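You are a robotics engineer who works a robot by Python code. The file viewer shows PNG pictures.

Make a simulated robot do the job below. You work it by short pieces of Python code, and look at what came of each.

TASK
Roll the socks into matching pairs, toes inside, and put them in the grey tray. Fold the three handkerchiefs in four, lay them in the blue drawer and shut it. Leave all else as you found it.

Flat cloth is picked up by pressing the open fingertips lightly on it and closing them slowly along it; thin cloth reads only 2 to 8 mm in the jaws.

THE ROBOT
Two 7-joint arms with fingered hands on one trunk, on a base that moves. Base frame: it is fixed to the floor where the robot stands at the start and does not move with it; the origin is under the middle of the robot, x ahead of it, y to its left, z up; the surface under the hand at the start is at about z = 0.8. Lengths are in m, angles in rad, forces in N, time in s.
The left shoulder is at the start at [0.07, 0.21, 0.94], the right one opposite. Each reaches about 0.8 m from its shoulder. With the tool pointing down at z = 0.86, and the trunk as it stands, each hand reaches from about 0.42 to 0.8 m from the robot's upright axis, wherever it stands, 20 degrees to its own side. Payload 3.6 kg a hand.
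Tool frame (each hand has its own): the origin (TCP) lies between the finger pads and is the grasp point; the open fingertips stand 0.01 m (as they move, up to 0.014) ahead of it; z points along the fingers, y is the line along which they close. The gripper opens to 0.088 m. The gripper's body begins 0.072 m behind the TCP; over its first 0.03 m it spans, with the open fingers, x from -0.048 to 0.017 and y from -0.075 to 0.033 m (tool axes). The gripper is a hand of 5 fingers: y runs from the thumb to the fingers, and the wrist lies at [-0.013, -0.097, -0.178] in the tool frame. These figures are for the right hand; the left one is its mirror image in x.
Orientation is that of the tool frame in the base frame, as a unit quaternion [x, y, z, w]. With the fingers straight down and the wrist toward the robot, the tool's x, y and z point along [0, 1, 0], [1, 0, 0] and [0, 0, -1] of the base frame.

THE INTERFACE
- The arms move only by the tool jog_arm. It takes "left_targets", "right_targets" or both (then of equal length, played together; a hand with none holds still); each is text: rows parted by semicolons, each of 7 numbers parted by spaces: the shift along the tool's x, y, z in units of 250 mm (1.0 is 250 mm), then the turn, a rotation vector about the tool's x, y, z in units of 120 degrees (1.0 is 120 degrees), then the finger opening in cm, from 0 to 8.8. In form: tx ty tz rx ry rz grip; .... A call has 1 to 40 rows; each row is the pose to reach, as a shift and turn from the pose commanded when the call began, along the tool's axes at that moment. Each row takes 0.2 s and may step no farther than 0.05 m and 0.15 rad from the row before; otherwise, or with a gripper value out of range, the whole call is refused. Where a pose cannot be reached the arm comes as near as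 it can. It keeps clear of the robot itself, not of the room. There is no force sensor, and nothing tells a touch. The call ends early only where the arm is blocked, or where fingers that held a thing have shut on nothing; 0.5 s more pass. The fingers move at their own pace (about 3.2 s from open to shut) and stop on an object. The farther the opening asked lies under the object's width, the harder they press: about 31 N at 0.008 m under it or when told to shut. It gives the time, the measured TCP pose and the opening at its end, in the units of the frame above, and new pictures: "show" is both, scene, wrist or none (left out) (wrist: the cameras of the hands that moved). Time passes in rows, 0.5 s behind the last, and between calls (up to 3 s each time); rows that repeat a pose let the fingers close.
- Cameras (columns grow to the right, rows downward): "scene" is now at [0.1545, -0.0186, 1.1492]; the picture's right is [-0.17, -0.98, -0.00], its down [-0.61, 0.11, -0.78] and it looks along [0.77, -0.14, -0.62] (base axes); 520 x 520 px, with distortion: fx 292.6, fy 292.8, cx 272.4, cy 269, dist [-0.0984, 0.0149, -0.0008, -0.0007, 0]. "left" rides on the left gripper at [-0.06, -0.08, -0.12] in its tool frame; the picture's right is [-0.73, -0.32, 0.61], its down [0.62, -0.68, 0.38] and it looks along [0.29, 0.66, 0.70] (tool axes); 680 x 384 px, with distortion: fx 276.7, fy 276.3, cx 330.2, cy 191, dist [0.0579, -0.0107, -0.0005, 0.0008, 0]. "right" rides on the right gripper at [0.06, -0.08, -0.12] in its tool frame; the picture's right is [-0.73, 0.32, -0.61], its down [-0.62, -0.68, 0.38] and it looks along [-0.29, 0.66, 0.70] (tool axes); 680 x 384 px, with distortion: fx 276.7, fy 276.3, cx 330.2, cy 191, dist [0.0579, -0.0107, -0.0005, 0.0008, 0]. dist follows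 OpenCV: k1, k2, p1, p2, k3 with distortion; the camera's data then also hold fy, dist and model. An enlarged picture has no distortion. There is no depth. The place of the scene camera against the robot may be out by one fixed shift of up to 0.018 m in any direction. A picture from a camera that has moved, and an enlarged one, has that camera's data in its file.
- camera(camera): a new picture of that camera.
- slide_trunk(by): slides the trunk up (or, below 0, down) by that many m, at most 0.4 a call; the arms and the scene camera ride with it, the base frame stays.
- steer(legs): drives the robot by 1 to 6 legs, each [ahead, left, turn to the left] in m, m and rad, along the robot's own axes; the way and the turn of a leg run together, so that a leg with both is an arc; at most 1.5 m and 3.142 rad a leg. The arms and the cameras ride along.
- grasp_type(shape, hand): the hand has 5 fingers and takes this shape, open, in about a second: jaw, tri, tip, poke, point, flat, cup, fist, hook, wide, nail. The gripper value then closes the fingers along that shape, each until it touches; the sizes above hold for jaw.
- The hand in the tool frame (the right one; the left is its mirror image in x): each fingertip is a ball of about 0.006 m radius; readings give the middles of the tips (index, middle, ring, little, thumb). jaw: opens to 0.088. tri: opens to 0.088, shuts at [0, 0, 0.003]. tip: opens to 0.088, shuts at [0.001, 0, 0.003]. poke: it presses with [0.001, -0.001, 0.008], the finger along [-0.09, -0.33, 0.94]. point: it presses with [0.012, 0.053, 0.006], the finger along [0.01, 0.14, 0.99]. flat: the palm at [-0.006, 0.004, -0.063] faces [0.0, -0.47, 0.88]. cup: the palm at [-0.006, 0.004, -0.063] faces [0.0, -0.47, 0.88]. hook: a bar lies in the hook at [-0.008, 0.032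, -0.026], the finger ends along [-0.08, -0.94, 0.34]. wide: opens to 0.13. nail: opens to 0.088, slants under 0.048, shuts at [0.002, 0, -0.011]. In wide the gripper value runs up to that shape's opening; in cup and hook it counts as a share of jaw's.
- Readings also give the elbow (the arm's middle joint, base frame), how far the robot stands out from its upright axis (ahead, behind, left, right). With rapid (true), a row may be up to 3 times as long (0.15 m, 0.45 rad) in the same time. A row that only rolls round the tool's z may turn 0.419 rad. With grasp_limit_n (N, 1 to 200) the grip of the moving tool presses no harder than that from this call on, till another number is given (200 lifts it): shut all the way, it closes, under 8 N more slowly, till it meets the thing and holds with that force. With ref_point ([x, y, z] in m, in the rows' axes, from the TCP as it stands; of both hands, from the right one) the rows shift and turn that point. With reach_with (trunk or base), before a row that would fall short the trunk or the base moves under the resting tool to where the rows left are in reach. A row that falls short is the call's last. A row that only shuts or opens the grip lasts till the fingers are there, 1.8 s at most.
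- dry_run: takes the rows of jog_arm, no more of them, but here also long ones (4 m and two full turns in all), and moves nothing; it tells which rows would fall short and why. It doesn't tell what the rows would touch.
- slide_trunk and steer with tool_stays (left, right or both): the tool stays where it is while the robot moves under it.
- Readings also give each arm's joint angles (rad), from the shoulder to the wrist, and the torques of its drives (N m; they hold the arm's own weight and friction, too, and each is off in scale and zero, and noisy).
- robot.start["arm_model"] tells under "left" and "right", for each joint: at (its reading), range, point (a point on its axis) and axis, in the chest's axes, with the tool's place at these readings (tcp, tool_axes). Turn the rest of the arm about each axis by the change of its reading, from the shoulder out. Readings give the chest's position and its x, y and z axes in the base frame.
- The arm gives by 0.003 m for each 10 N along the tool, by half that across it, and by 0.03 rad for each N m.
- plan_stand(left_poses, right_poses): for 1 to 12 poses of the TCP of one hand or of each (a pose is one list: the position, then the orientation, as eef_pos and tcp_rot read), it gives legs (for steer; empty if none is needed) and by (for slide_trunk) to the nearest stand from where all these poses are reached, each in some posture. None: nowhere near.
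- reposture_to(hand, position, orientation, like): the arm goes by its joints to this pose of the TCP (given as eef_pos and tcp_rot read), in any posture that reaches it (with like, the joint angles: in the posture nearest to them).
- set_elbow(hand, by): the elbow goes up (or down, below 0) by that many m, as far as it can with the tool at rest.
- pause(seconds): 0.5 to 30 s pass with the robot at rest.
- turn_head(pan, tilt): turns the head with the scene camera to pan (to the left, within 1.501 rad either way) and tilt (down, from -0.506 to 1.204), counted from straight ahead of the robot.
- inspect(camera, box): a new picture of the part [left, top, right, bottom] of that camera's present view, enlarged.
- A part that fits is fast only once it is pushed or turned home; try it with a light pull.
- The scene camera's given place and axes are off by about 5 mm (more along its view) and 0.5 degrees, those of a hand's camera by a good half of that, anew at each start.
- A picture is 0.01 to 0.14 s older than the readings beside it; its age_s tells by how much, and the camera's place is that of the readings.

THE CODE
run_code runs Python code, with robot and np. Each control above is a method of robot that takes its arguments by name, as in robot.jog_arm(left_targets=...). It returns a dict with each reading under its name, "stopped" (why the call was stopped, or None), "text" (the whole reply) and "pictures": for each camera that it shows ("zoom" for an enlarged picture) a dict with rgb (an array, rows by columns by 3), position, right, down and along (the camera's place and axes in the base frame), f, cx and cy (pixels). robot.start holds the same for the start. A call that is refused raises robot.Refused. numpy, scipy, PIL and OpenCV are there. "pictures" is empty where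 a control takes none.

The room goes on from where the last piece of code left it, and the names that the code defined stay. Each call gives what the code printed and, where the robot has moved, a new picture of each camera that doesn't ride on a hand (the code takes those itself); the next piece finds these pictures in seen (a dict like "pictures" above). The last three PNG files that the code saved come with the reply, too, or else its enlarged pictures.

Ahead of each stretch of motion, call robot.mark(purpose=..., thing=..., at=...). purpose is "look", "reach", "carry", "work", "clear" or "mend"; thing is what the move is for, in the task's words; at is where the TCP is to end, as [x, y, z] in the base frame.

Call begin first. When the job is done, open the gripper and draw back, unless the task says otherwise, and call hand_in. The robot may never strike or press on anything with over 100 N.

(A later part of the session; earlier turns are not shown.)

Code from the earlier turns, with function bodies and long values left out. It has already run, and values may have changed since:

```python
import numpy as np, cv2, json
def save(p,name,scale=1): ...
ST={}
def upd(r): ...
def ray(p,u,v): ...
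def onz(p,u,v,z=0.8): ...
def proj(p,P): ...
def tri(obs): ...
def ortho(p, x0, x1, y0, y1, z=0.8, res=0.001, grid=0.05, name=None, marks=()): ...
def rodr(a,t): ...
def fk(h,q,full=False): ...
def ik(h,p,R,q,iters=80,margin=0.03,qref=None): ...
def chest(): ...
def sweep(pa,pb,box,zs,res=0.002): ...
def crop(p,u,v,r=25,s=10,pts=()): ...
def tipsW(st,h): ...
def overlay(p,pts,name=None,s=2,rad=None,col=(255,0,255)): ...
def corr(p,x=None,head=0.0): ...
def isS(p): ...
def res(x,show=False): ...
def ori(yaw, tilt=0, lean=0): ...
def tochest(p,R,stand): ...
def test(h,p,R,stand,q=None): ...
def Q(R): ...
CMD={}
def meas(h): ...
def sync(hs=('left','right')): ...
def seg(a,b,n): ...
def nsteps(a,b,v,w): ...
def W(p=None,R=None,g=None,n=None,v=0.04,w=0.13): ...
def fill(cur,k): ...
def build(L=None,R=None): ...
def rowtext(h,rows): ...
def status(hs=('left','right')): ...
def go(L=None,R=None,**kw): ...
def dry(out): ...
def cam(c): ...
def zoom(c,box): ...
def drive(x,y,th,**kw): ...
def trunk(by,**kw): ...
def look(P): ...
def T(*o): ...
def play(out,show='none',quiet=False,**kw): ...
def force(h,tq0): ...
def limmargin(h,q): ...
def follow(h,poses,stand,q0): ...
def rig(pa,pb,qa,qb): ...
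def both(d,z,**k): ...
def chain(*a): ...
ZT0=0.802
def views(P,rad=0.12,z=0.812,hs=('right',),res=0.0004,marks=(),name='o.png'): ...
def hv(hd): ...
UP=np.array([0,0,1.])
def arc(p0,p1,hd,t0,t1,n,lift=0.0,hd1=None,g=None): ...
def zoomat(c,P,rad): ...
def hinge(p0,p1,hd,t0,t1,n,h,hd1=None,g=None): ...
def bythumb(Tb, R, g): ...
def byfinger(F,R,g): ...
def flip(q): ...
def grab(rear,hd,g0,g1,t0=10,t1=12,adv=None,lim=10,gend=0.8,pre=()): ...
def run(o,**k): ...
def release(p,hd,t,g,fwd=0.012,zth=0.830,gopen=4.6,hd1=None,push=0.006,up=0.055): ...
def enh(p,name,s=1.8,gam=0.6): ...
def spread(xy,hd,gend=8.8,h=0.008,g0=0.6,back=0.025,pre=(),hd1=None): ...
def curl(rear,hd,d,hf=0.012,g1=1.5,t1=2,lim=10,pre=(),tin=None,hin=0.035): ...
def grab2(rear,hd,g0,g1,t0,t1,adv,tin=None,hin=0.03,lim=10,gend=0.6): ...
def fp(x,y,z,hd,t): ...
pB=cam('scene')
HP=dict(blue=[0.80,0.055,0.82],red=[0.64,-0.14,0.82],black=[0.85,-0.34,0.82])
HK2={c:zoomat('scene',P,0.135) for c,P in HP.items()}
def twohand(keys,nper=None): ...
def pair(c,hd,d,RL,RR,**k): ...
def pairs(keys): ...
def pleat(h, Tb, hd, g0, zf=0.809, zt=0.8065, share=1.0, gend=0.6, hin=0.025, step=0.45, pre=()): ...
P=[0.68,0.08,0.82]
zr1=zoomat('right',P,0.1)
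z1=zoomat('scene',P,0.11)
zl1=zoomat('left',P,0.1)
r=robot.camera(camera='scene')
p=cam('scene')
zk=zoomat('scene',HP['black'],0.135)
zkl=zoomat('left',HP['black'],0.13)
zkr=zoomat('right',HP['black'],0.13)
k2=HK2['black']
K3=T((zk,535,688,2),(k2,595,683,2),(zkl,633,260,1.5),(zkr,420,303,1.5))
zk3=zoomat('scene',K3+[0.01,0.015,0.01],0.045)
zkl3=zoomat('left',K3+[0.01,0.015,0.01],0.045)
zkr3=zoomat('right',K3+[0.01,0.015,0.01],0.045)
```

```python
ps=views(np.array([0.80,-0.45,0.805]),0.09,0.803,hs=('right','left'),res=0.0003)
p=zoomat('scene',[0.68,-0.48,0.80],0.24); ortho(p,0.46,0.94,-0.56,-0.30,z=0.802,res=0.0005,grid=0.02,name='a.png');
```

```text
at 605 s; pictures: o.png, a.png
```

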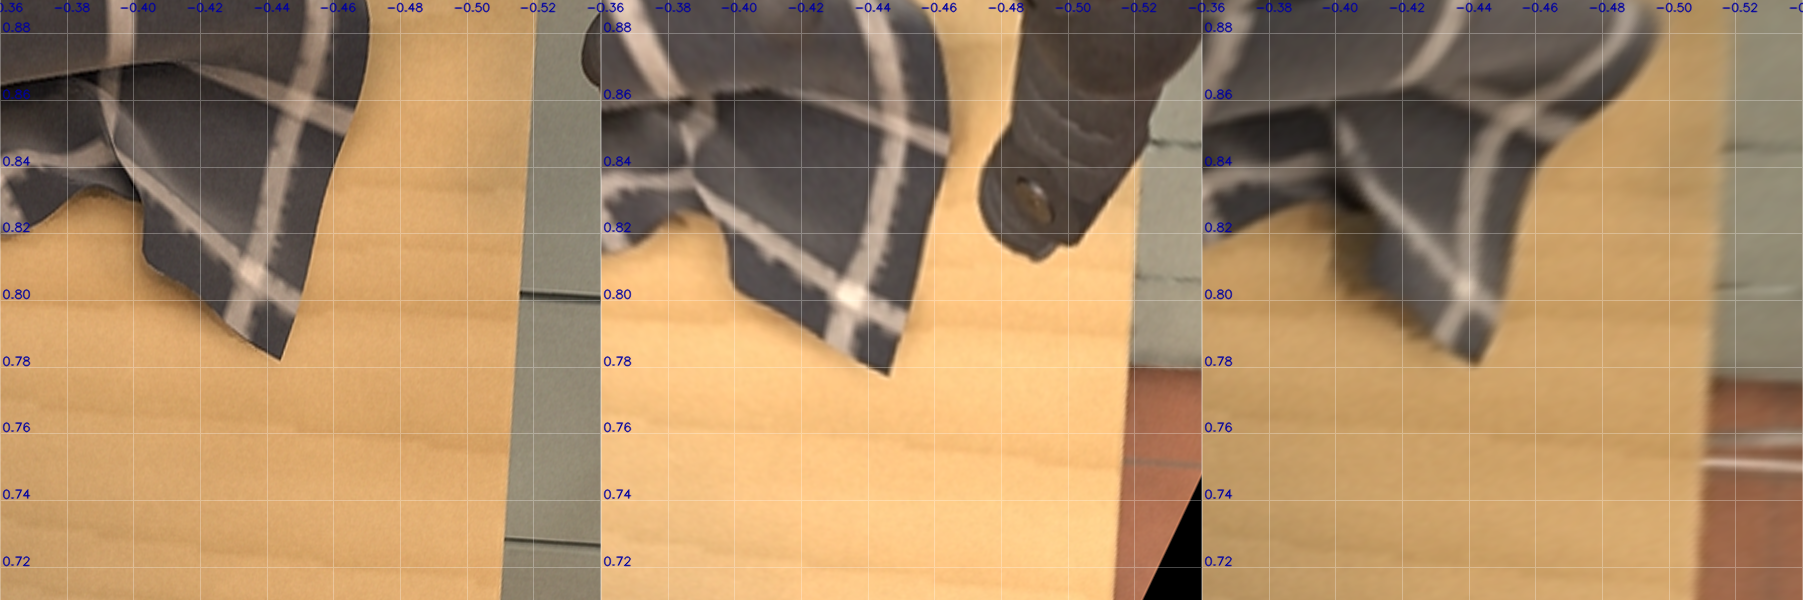

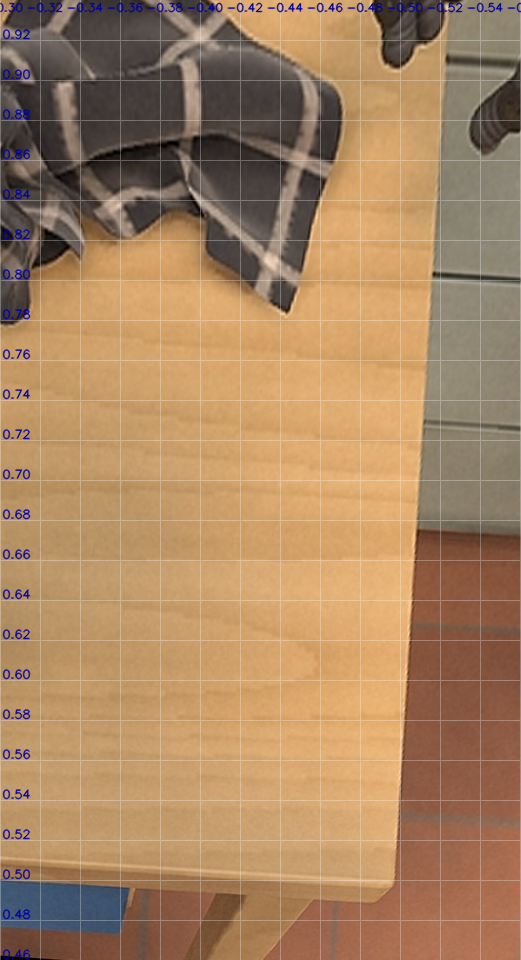

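```python
edge=lambda x:-0.516-0.062*(x-0.80)
def by2(F,Tb,hd):
    F=np.array(F,float);Tb=np.array(Tb,float); s=np.linalg.norm(F-Tb); t=np.degrees(np.arcsin((F[2]-Tb[2])/s))
    R=ori(hd,t); return (F+Tb)/2-R[:,2]*0.0025,R,float(np.clip((s-0.0125)*100,0,8.8))
def slidekeys(x,hd,K,step=0.0045):
    u=hv(hd); e=np.array([x,edge(x),0.0]); pt=lambda d,z:e+d*u+z*UP   # d = distance inside the table's edge
    K=np.array(K,float); out=[]
    for a,b in zip(K[:-1],K[1:]):
        n=int(np.ceil(max(abs(b-a))/step))
        for s in np.arange(1,n+1)/n:
            k=a+(b-a)*s; p,R,g=by2(pt(k[0],k[1]),pt(k[2],k[3]),hd); out.append(W(p,R,g,w=0.149))
    return by2(pt(K[0,0],K[0,1]),pt(K[0,2],K[0,3]),hd),out
K=[(0.085,0.8075,-0.013,0.806),(0.041,0.807,-0.013,0.795),(0.021,0.807,-0.013,0.792),(0.004,0.807,-0.013,0.792)]
(p0,R0,g0),ks=slidekeys(0.801,86.5,K)
print(p0,g0)
robot.mark(purpose='reach',thing='black handkerchief, corner',at=[0.80,-0.521,0.803])
o=build(R=[W(p0+0.05*UP,R0,g0,n=8),W(p0+0.008*UP,v=0.02),W(p0,n=2)]+ks)
run(o,show='wrist',grasp_limit_n=12)
P=[0.80,-0.51,0.81]
z1=zoomat('scene',P,0.08); zl1=zoomat('left',[0.82,-0.44,0.81],0.14); zr1=zoomat('right',P,0.06)
enh(z1,'a.png',1.5,0.6); enh(zl1,'b.png',1.4,0.6); enh(zr1,'c.png',1.4,0.6); print(tipsW(ST,'right').round(3))
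```

```text
[ 0.8032 -0.4802  0.8092] 8.55114789195633
right hand would fall short: row 31, 32 (row 31: joint 5, 6 at its end (1 is at the shoulder); short by 0.002 m and 0.07 rad; the last pose is in reach with the trunk moved by -0.1 m; with reach_with the robot looks for a place from which the rows are in reach)
right fingertips at the last pose, as now bent (base frame): [[0.797, -0.504, 0.813], [0.811, -0.505, 0.813], [0.824, -0.507, 0.816], [0.836, -0.513, 0.824], [0.8, -0.536, 0.786]]
Traceback (most recent call last):
  File "code170", line 18, in <module>
    run(o,show='wrist',grasp_limit_n=12)
    ~~~^^^^^^^^^^^^^^^^^^^^^^^^^^^^^^^^^
  File "code39", line 3, in run
    if 'every row' not in r['text']: print(r['text']); raise RuntimeError('reach')
                                                       ^^^^^^^^^^^^^^^^^^^^^^^^^^^
RuntimeError: reach
at 605 s; pictures: scene
```

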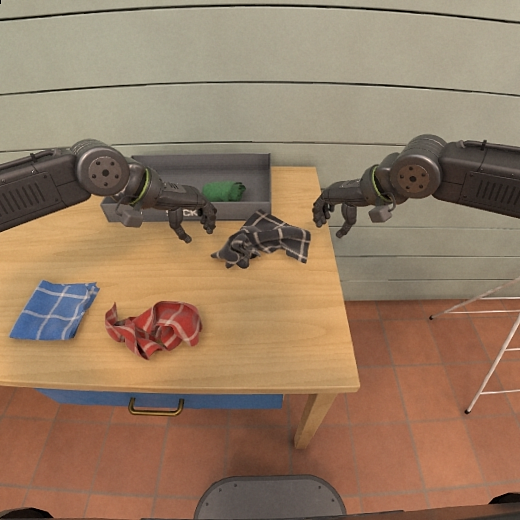

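```python
K=[(0.086,0.8075,-0.014,0.806),(0.043,0.807,-0.014,0.795),(0.022,0.807,-0.014,0.792),(0.005,0.807,-0.014,0.792)]
(p0,R0,g0),ks=slidekeys(0.7735,68,K)
print(p0,g0)
robot.mark(purpose='reach',thing='black handkerchief, corner',at=[0.772,-0.519,0.803])
o=build(R=[W(p0+0.05*UP,R0,g0,n=8),W(p0+0.008*UP,v=0.02),W(p0,n=2)]+ks)
run(o,show='wrist',grasp_limit_n=12)
P=[0.78,-0.51,0.81]
z1=zoomat('scene',P,0.08); zl1=zoomat('left',[0.82,-0.44,0.81],0.14); zr1=zoomat('right',P,0.06)
enh(z1,'a.png',1.5,0.6); enh(zl1,'b.png',1.4,0.6); enh(zr1,'c.png',1.4,0.6); print(tipsW(ST,'right').round(3))
```

```text
[ 0.787  -0.481   0.8092] 8.751124936725867
right p [ 0.7711 -0.5197  0.8015] err mm [-0.1  0.3  0. ] 0.2deg w 0.0148 q [ 0.81  0.78 -1.02  1.2   2.52 -0.88 -1.65] elb [0.432, -0.7489, 0.958]
[[ 0.771 -0.509  0.805]
 [ 0.784 -0.512  0.807]
 [ 0.796 -0.521  0.808]
 [ 0.806 -0.53   0.816]
 [ 0.767 -0.526  0.795]]
at 612 s; pictures: scene, a.png, b.png, c.png
```

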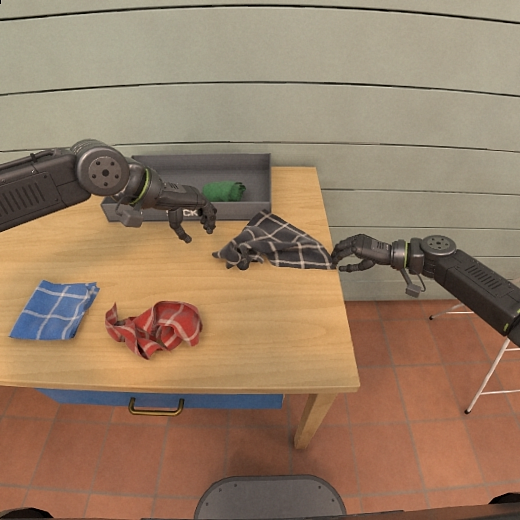

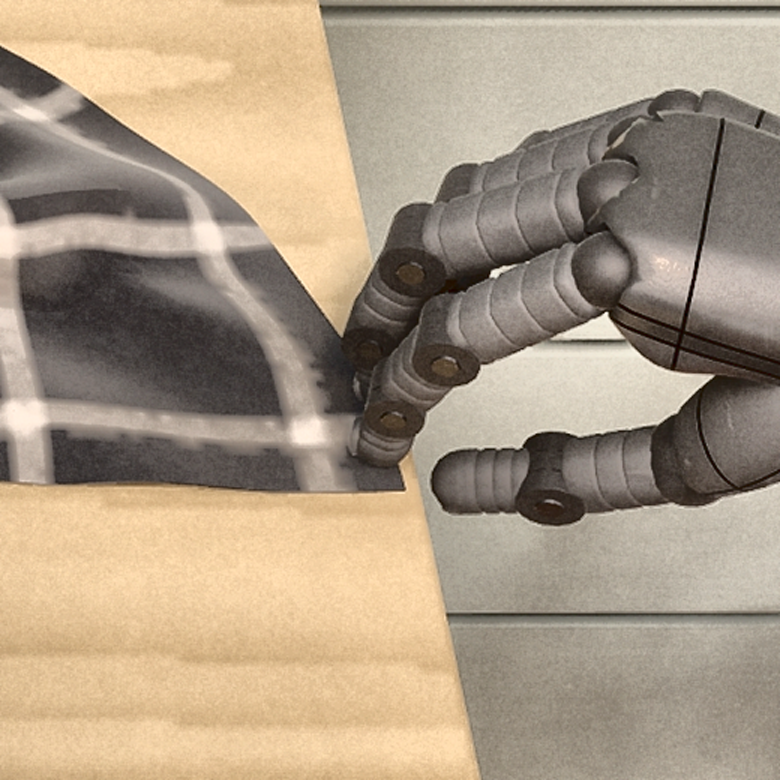

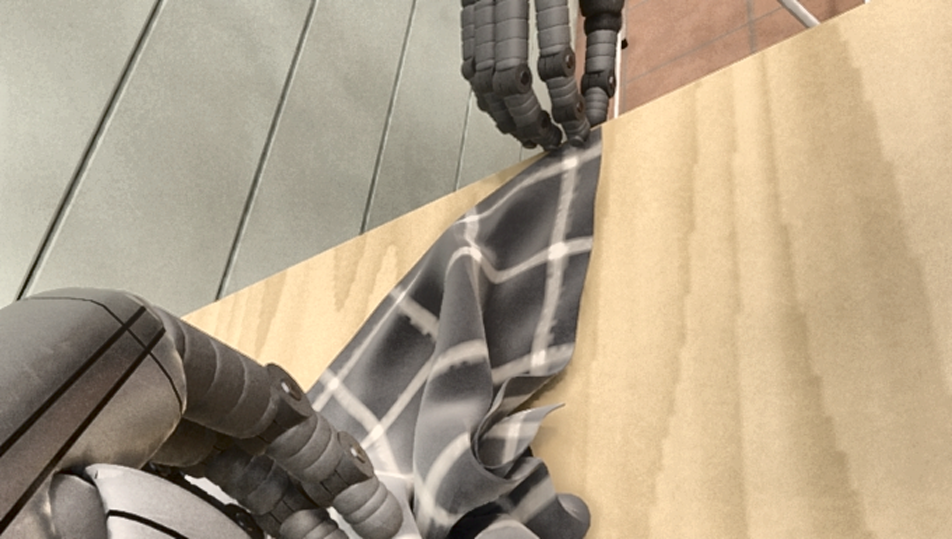

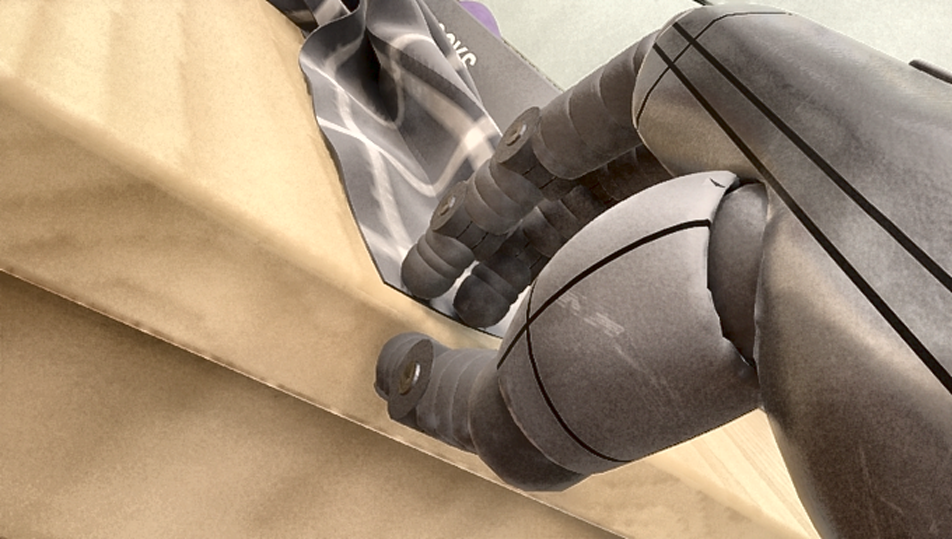

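```python
K=[(0.005,0.811,-0.016,0.795),(0.012,0.818,-0.024,0.80),(0.043,0.816,-0.028,0.80),(0.043,0.8068,-0.028,0.796),(0.012,0.8068,-0.030,0.793)]
_,ks=slidekeys(0.766,70,K)
robot.mark(purpose='mend',thing='black handkerchief, corner',at=[0.763,-0.522,0.803])
run(build(R=ks),show='wrist')
z1=zoomat('scene',P,0.06); zr1=zoomat('right',P,0.06)
enh(z1,'a.png',1.5,0.6); enh(zr1,'c.png',1.4,0.6); print(tipsW(ST,'right').round(3))
ortho(z1,0.72,0.84,-0.58,-0.44,z=0.803,res=0.0002,grid=0.01,name='b.png',marks=tipsW(ST,'right'));
```

```text
right p [ 0.7629 -0.5227  0.8028] err mm [0.2 0.4 0.5] 0.2deg w 0.0318 q [ 1.06  0.84 -1.3   1.34  2.18 -0.82 -1.24] elb [0.451, -0.761, 1.006]
[[ 0.766 -0.501  0.807]
 [ 0.78  -0.504  0.807]
 [ 0.792 -0.512  0.809]
 [ 0.803 -0.517  0.82 ]
 [ 0.756 -0.541  0.793]]
at 616 s; pictures: scene, a.png, c.png, b.png
```

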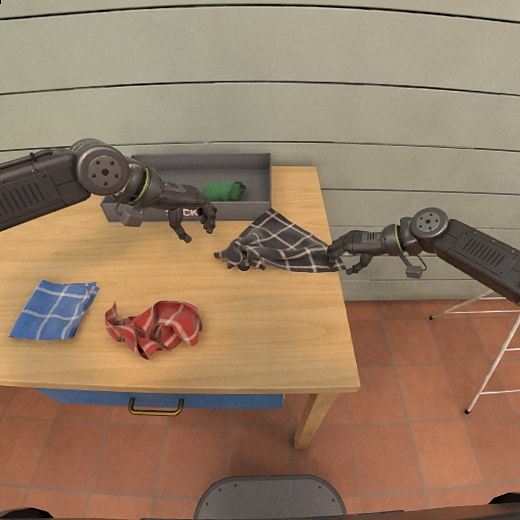

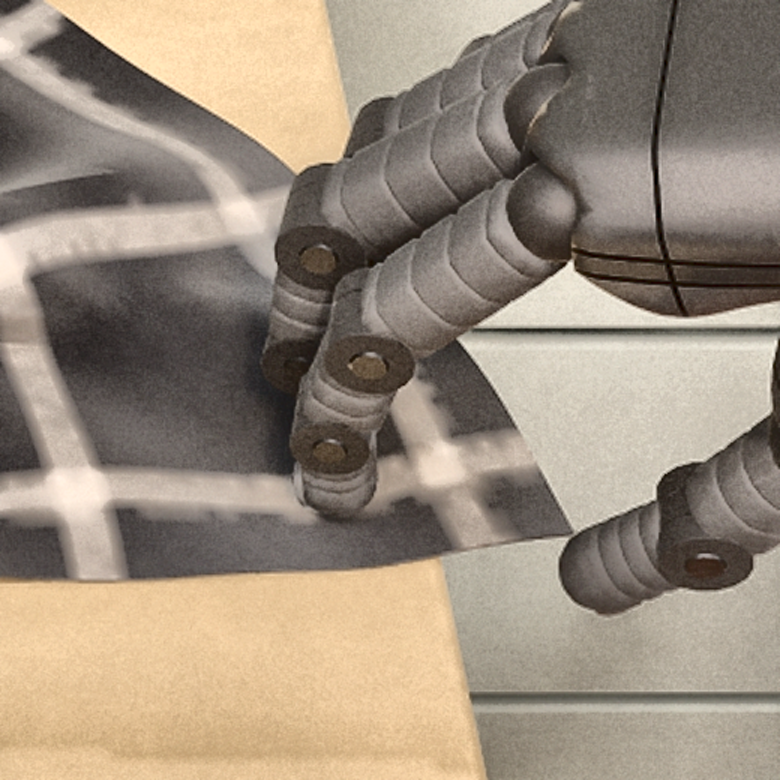

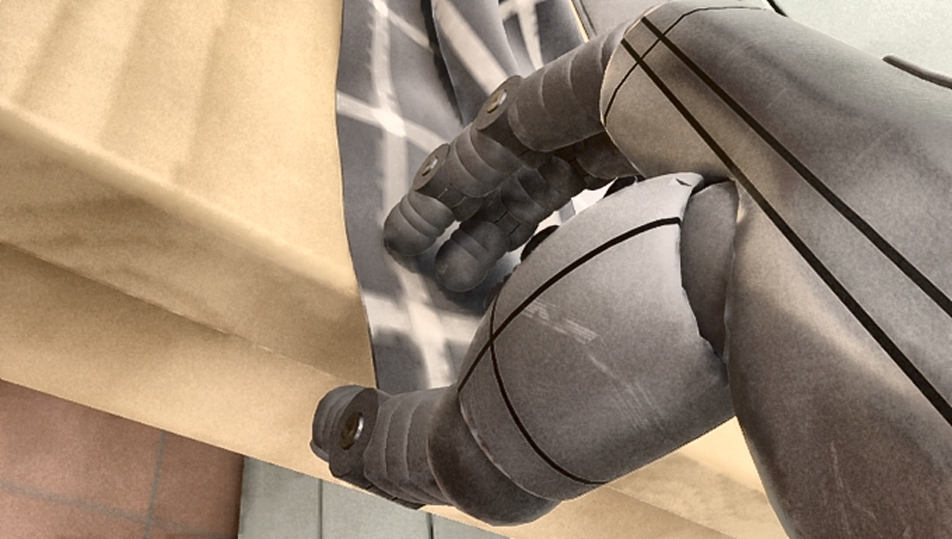

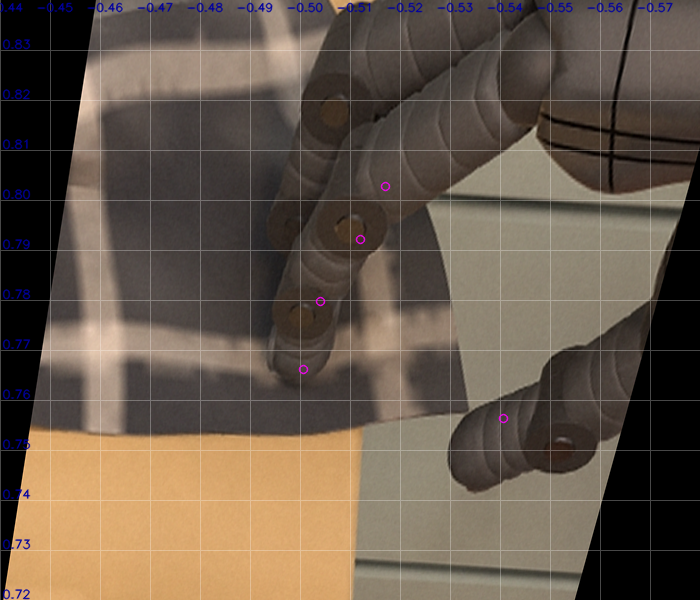

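```python
K=[(0.012,0.8068,-0.030,0.793),(0.012,0.812,-0.026,0.793),(0.004,0.812,-0.014,0.7935),(-0.002,0.8085,-0.011,0.799)]
_,ks=slidekeys(0.7735,70,K)
run(build(R=ks+[W(g=0.0,n=2)]),grasp_limit_n=12)
robot.mark(purpose='work',thing='black handkerchief',at=[0.77,-0.49,0.87])
pc=CMD['right'][0].copy()
run(build(R=[W(pc+[0,0,0.02],v=0.008),W(pc+[0,0.02,0.06],ori(70,35),v=0.015)]),show='wrist')
z1=zoomat('scene',[0.80,-0.41,0.83],0.15); zl1=zoomat('left',[0.81,-0.36,0.82],0.09); zr1=cam('right')
enh(z1,'a.png',1.8,0.6); enh(zl1,'b.png',1.4,0.6); enh(zr1,'c.png',1.4,0.6)
```

```text
right p [ 0.7712 -0.522   0.8067] err mm [0.5 0.2 1.2] 0.3deg w 0.0 q [ 0.7   0.68 -0.79  1.08  2.49 -1.06 -1.72] elb [0.429, -0.728, 0.931]
right p [ 0.7704 -0.5019  0.8648] err mm [-0.3  0.3 -0.7] 0.2deg w 0.0 q [ 0.86  0.81 -0.93  1.37  2.27 -0.89 -1.32] elb [0.436, -0.756, 0.974]
at 621 s; pictures: scene, a.png, b.png, c.png
```

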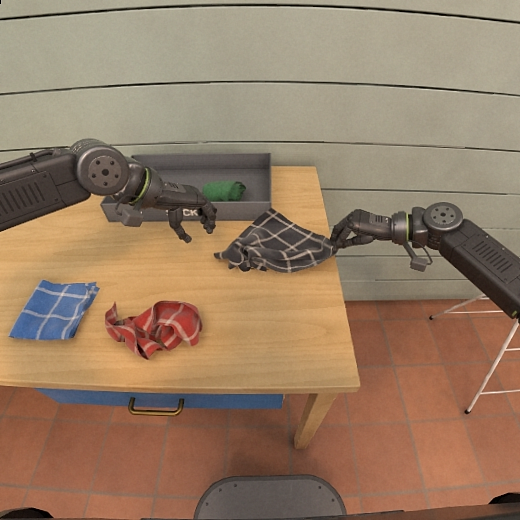

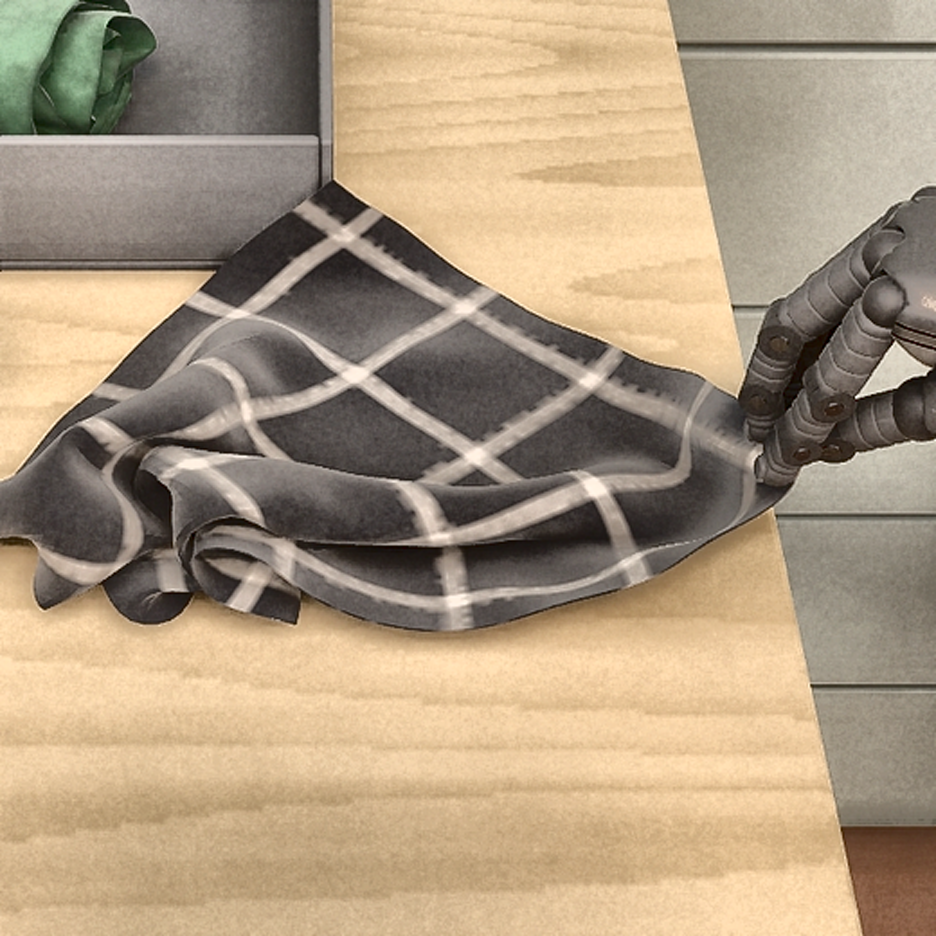

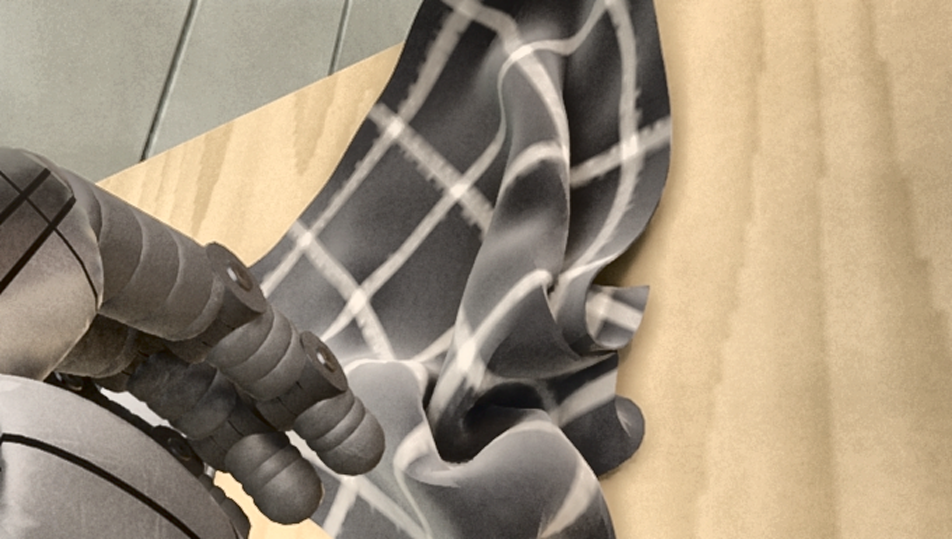

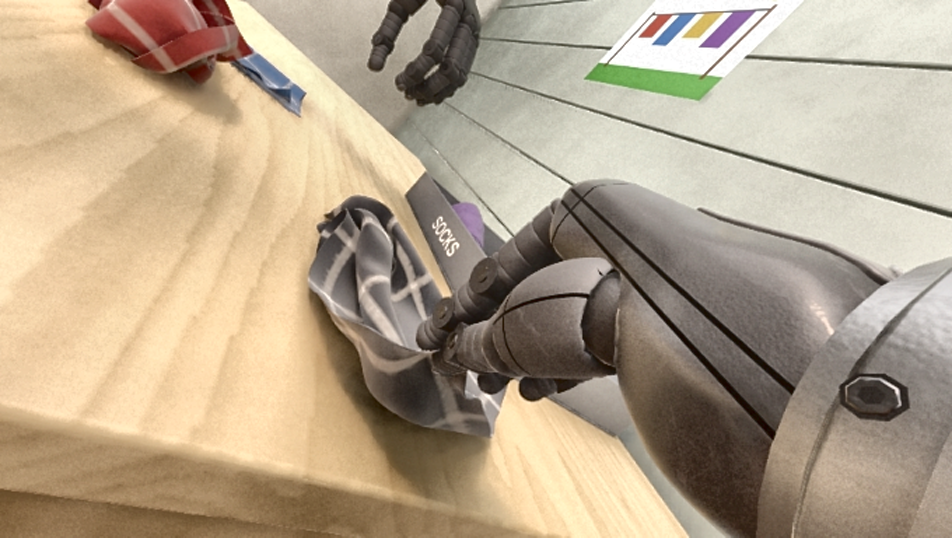

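```python
robot.mark(purpose='work',thing='black handkerchief',at=[0.76,-0.42,1.165])
o=build(R=[W(np.array([0.775,-0.45,0.99]),ori(62,28),v=0.028),W(np.array([0.765,-0.425,1.13]),ori(55,25),v=0.025),W(np.array([0.76,-0.42,1.165]),v=0.012)],
        L=[W(np.array([0.745,-0.225,0.94]),ori(-35,5,-25),3.5),W(np.array([0.735,-0.24,0.94]),ori(-10,5,-58),3.5),W()])
run(o,show='wrist')
upd(robot.pause(seconds=2.0))
z=zoomat('scene',[0.76,-0.41,0.97],0.2); zl=cam('left')
enh(z,'a.png',1.9,0.55); enh(zl,'b.png',1.5,0.55)
```

```text
left p [ 0.7345 -0.2386  0.94  ] err mm [-0.5  1.4  0. ] 0.2deg w 0.0337 q [ 1.4   1.1  -1.66  1.9   2.03 -0.21  0.48] elb [0.451, 0.132, 1.08]
right p [ 0.7599 -0.419   1.165 ] err mm [-0.1  1.   0. ] 0.3deg w 0.0 q [ 1.7   0.76 -1.19  1.65  1.78 -0.94 -0.06] elb [0.489, -0.745, 1.154]
at 627 s; pictures: scene, a.png, b.png
```

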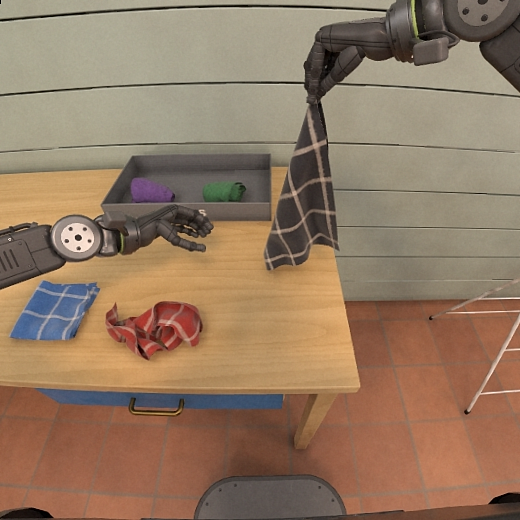

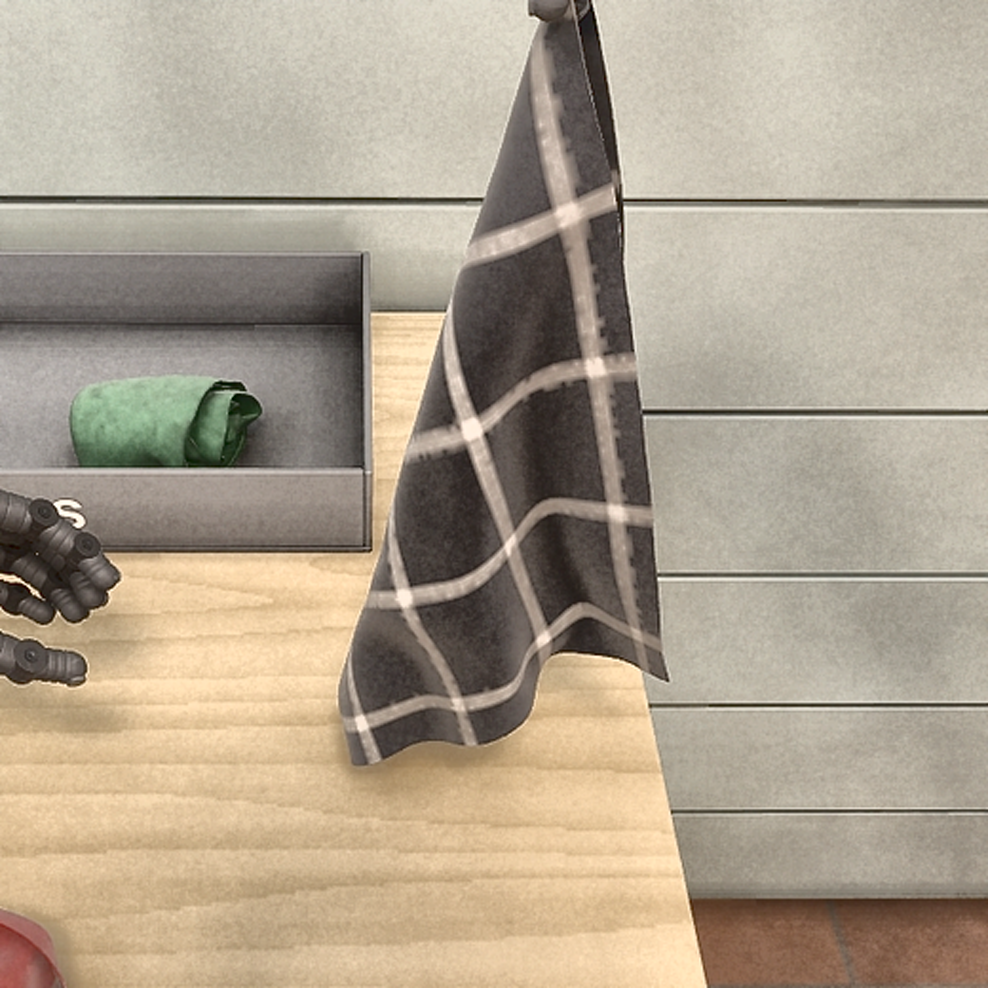

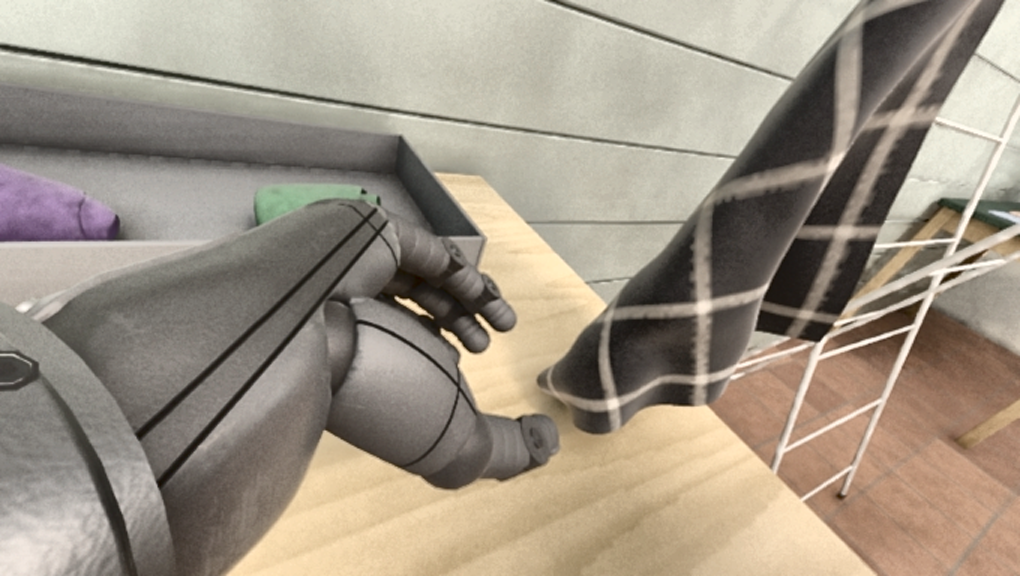

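```python
o=build(R=[W(np.array([0.76,-0.42,1.19]),ori(45,20,10),v=0.012),W(np.array([0.76,-0.42,1.19]),ori(-15,5,40),w=0.12),W(np.array([0.76,-0.42,1.19]),ori(-70,0,50),w=0.11)])
run(o)
upd(robot.pause(seconds=4.0))
z=zoomat('scene',[0.76,-0.41,0.98],0.2); zl=cam('left')
enh(z,'a.png',1.9,0.55); enh(zl,'b.png',1.5,0.55)
```

```text
right p [ 0.7594 -0.419   1.1899] err mm [-0.6  1.  -0.1] 0.2deg w 0.0 q [ 2.52  0.34 -2.06  1.83  1.36 -1.42  2.87] elb [0.443, -0.627, 1.344]
at 638 s; pictures: scene, a.png, b.png
```

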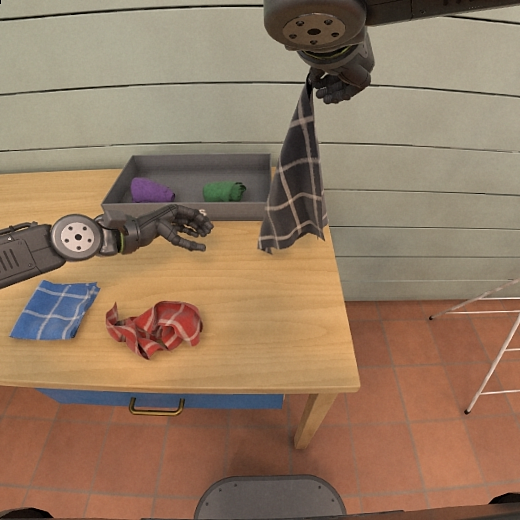

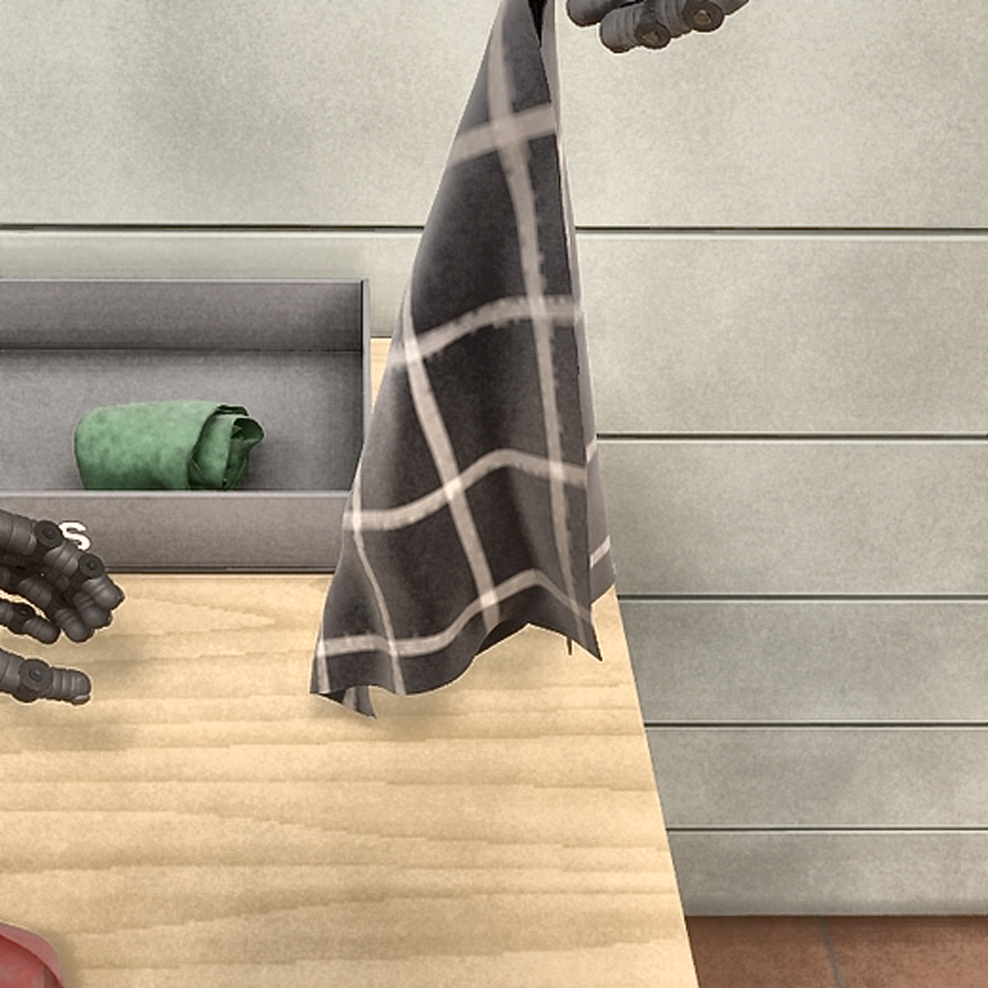

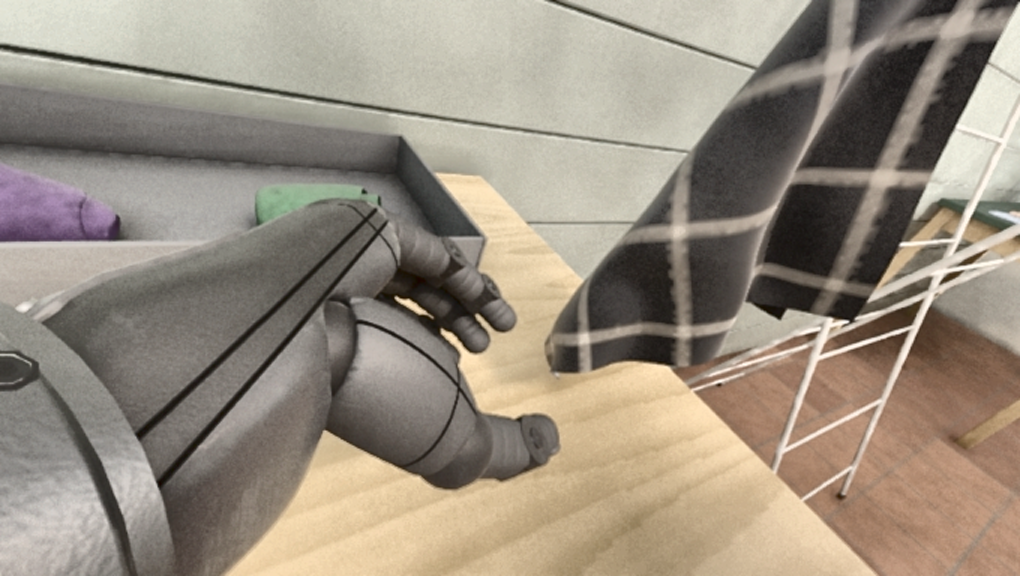

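```python
print('K3'); K3=T((z,601,660,1.9),(zl,855,322,1.5))
print('K3 cross'); T((z,572,598,1.9),(zl,833,287,1.5))
print('bottom edge 7.5'); T((z,497,630,1.9),(zl,683,366,1.5))
print('valley'); T((z,530,572,1.9),(zl,760,270,1.5))
print('K2'); T((z,571,655,1.9),(zl,781,321,1.5))
print('K4'); T((z,376,716,1.9),(zl,558,378,1.5))
zp=zoomat('scene',[0.76,-0.42,1.16],0.06); zr=cam('right'); zl2=zoomat('left',K3,0.07)
enh(zp,'a.png',1.5,0.5); enh(zr,'b.png',1.5,0.55); enh(zl2,'c.png',1.4,0.5)
```

```text
K3
[ 0.6963 -0.4497  0.9525] [1.4 1.4]
K3 cross
[ 0.7145 -0.4392  0.9673] [3.3 3.3]
bottom edge 7.5
[ 0.7515 -0.4145  0.8962] [20.5 20.5]
valley
[ 0.7453 -0.4282  0.9571] [2.4 2.4]
K2
[ 0.7222 -0.4448  0.9313] [1.4 1.4]
K4
[ 0.7946 -0.367   0.8241] [2.1 2.1]
at 638 s; pictures: a.png, b.png, c.png
```

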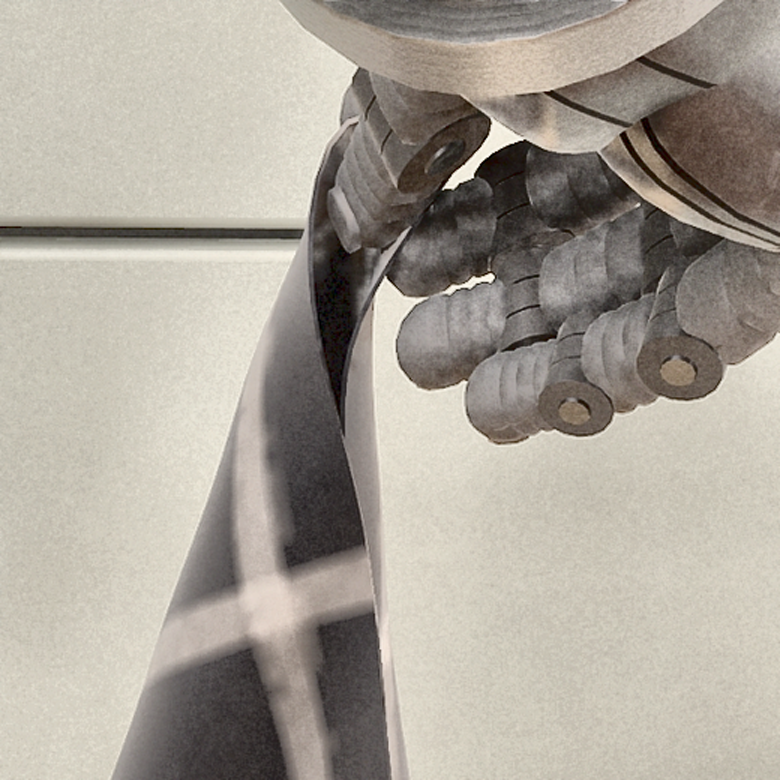

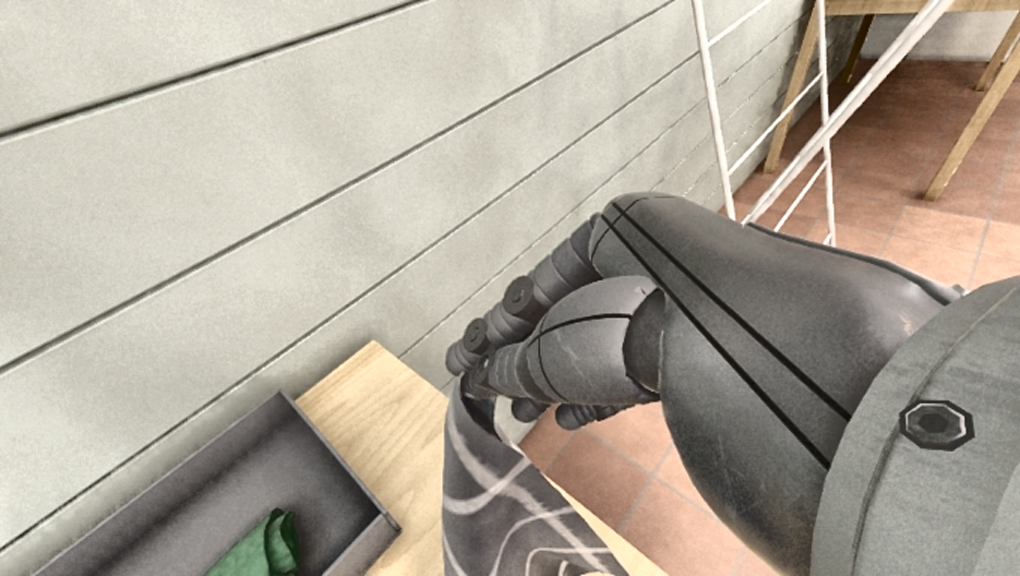

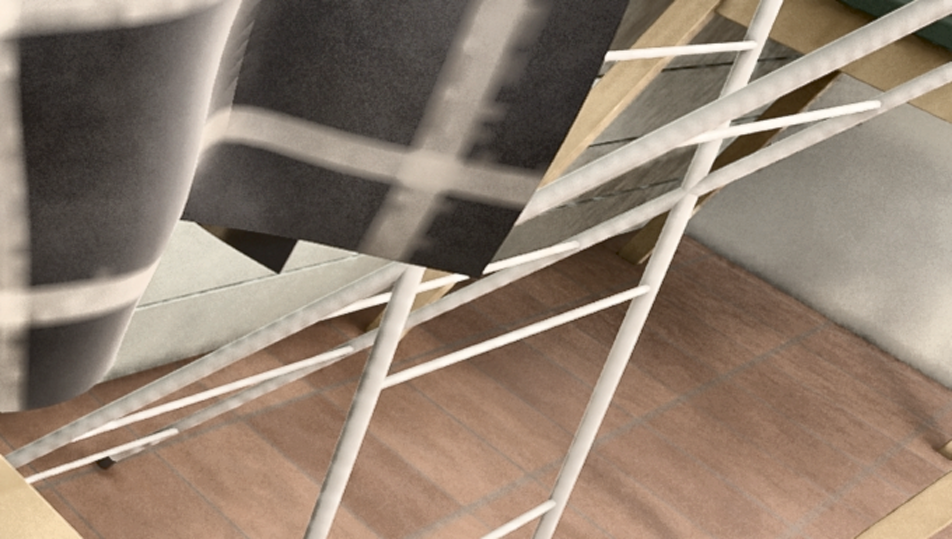

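```python
PG=np.array([0.712,-0.442,0.969]); RG=ori(-70,0,60)
robot.mark(purpose='reach',thing='black handkerchief, second corner',at=list(map(float,PG)))
o=build(L=[W(np.array([0.675,-0.31,0.965]),ori(-45,8,-15),3.0,v=0.03,w=0.14),W(np.array([0.655,-0.42,0.99]),ori(-68,3,40),v=0.03,w=0.14),W(PG-0.04*RG[:,2],RG,v=0.02)])
run(o,show='wrist')
z=zoomat('scene',PG,0.12); zl=zoomat('left',PG,0.06)
enh(z,'a.png',1.6,0.55); enh(zl,'b.png',1.5,0.55); print(tipsW(ST,'left').round(3))
```

```text
left p [ 0.6795 -0.4526  0.9882] err mm [ 0.1  1.2 -0.8] 0.4deg w 0.03 q [ 2.05 -0.02 -2.01  2.02  0.62 -1.31  0.87] elb [0.554, -0.167, 1.241]
[[ 0.687 -0.472  0.983]
 [ 0.694 -0.47   0.995]
 [ 0.698 -0.47   1.008]
 [ 0.696 -0.471  1.024]
 [ 0.674 -0.431  0.986]]
at 643 s; pictures: scene, a.png, b.png
```

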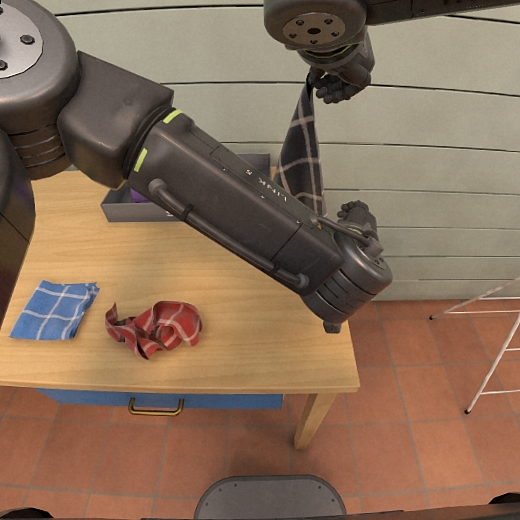

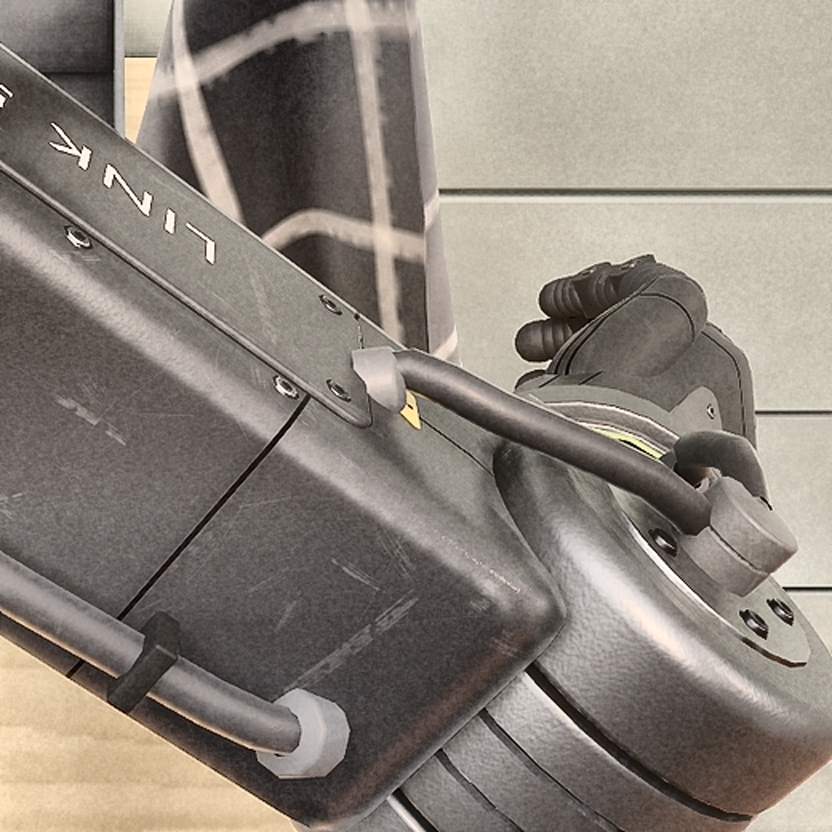

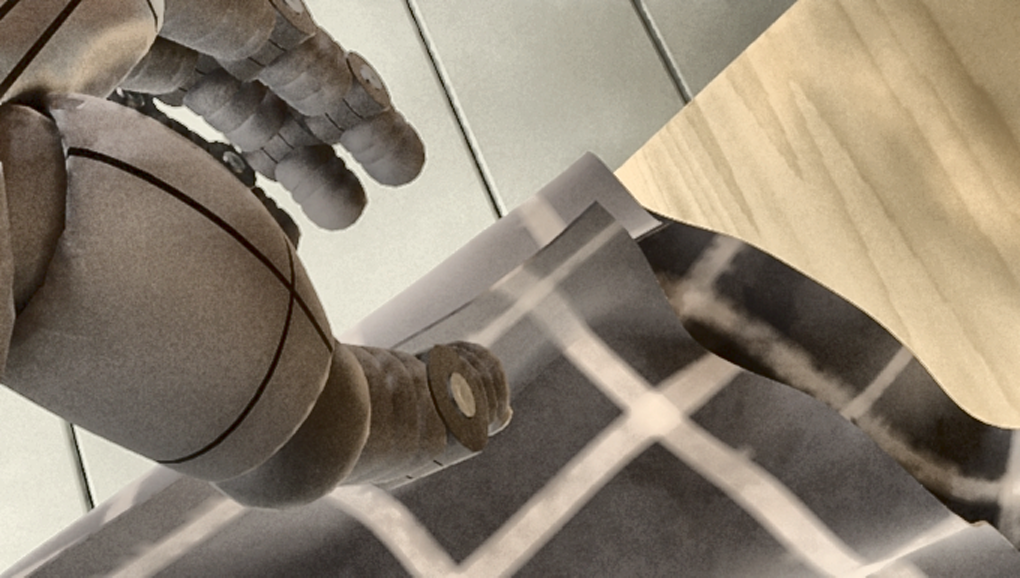

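```python
print('K3 tip'); T((zl2,481,277,1.4),(zl,596,201,1.5))
print('K3 cross'); T((zl2,420,175,1.4),(zl,527,290,1.5))
print('edge stripe'); T((zl2,535,190,1.4),(zl,498,285,1.5))
print('bulge stripe'); T((z,456,345,1.6),(zl,530,200,1.5))
print('K2 tip'); T((zl2,279,273,1.4),(zl,668,222,1.5))
```

```text
K3 tip
[ 0.6959 -0.4502  0.9506] [0.4 0.4]
K3 cross
[ 0.7137 -0.4413  0.9649] [1.1 1.1]
edge stripe
[ 0.6985 -0.4427  0.9724] [0.6 0.6]
bulge stripe
[ 0.7791 -0.4711  0.9445] [1.1 1.1]
K2 tip
[ 0.7219 -0.4445  0.9307] [0.2 0.2]
at 643 s; pictures: none, as the robot has not moved
```

```python
PG=np.array([0.7085,-0.4425,0.9685]); RG=ori(-75,0,60)
o=build(L=[W(PG,RG,2.4,v=0.012),W(g=0.0,n=5),W(n=2),W(PG+[-0.025,0.012,0.008],v=0.01)])
run(o,show='wrist',grasp_limit_n=12)
zl=zoomat('left',CMD['left'][0],0.07); zr=cam('right')
enh(zl,'b.png',1.5,0.55); enh(zr,'c.png',1.3,0.55); print(np.round(ST['left_fingertips'],4).tolist())
```

```text
left p [ 0.6835 -0.4293  0.9763] err mm [ 0.   1.2 -0.2] 0.2deg w 0.0 q [ 2.04  0.09 -2.07  2.11  0.5  -1.23  0.87] elb [0.559, -0.134, 1.238]
[[-0.0056, 0.0056, 0.004], [0.0103, 0.0014, 0.0035], [0.0231, -0.0015, 0.0013], [0.0357, 0.0014, -0.0106], [-0.0002, -0.0019, 0.0032]]
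at 649 s; pictures: scene, b.png, c.png
```

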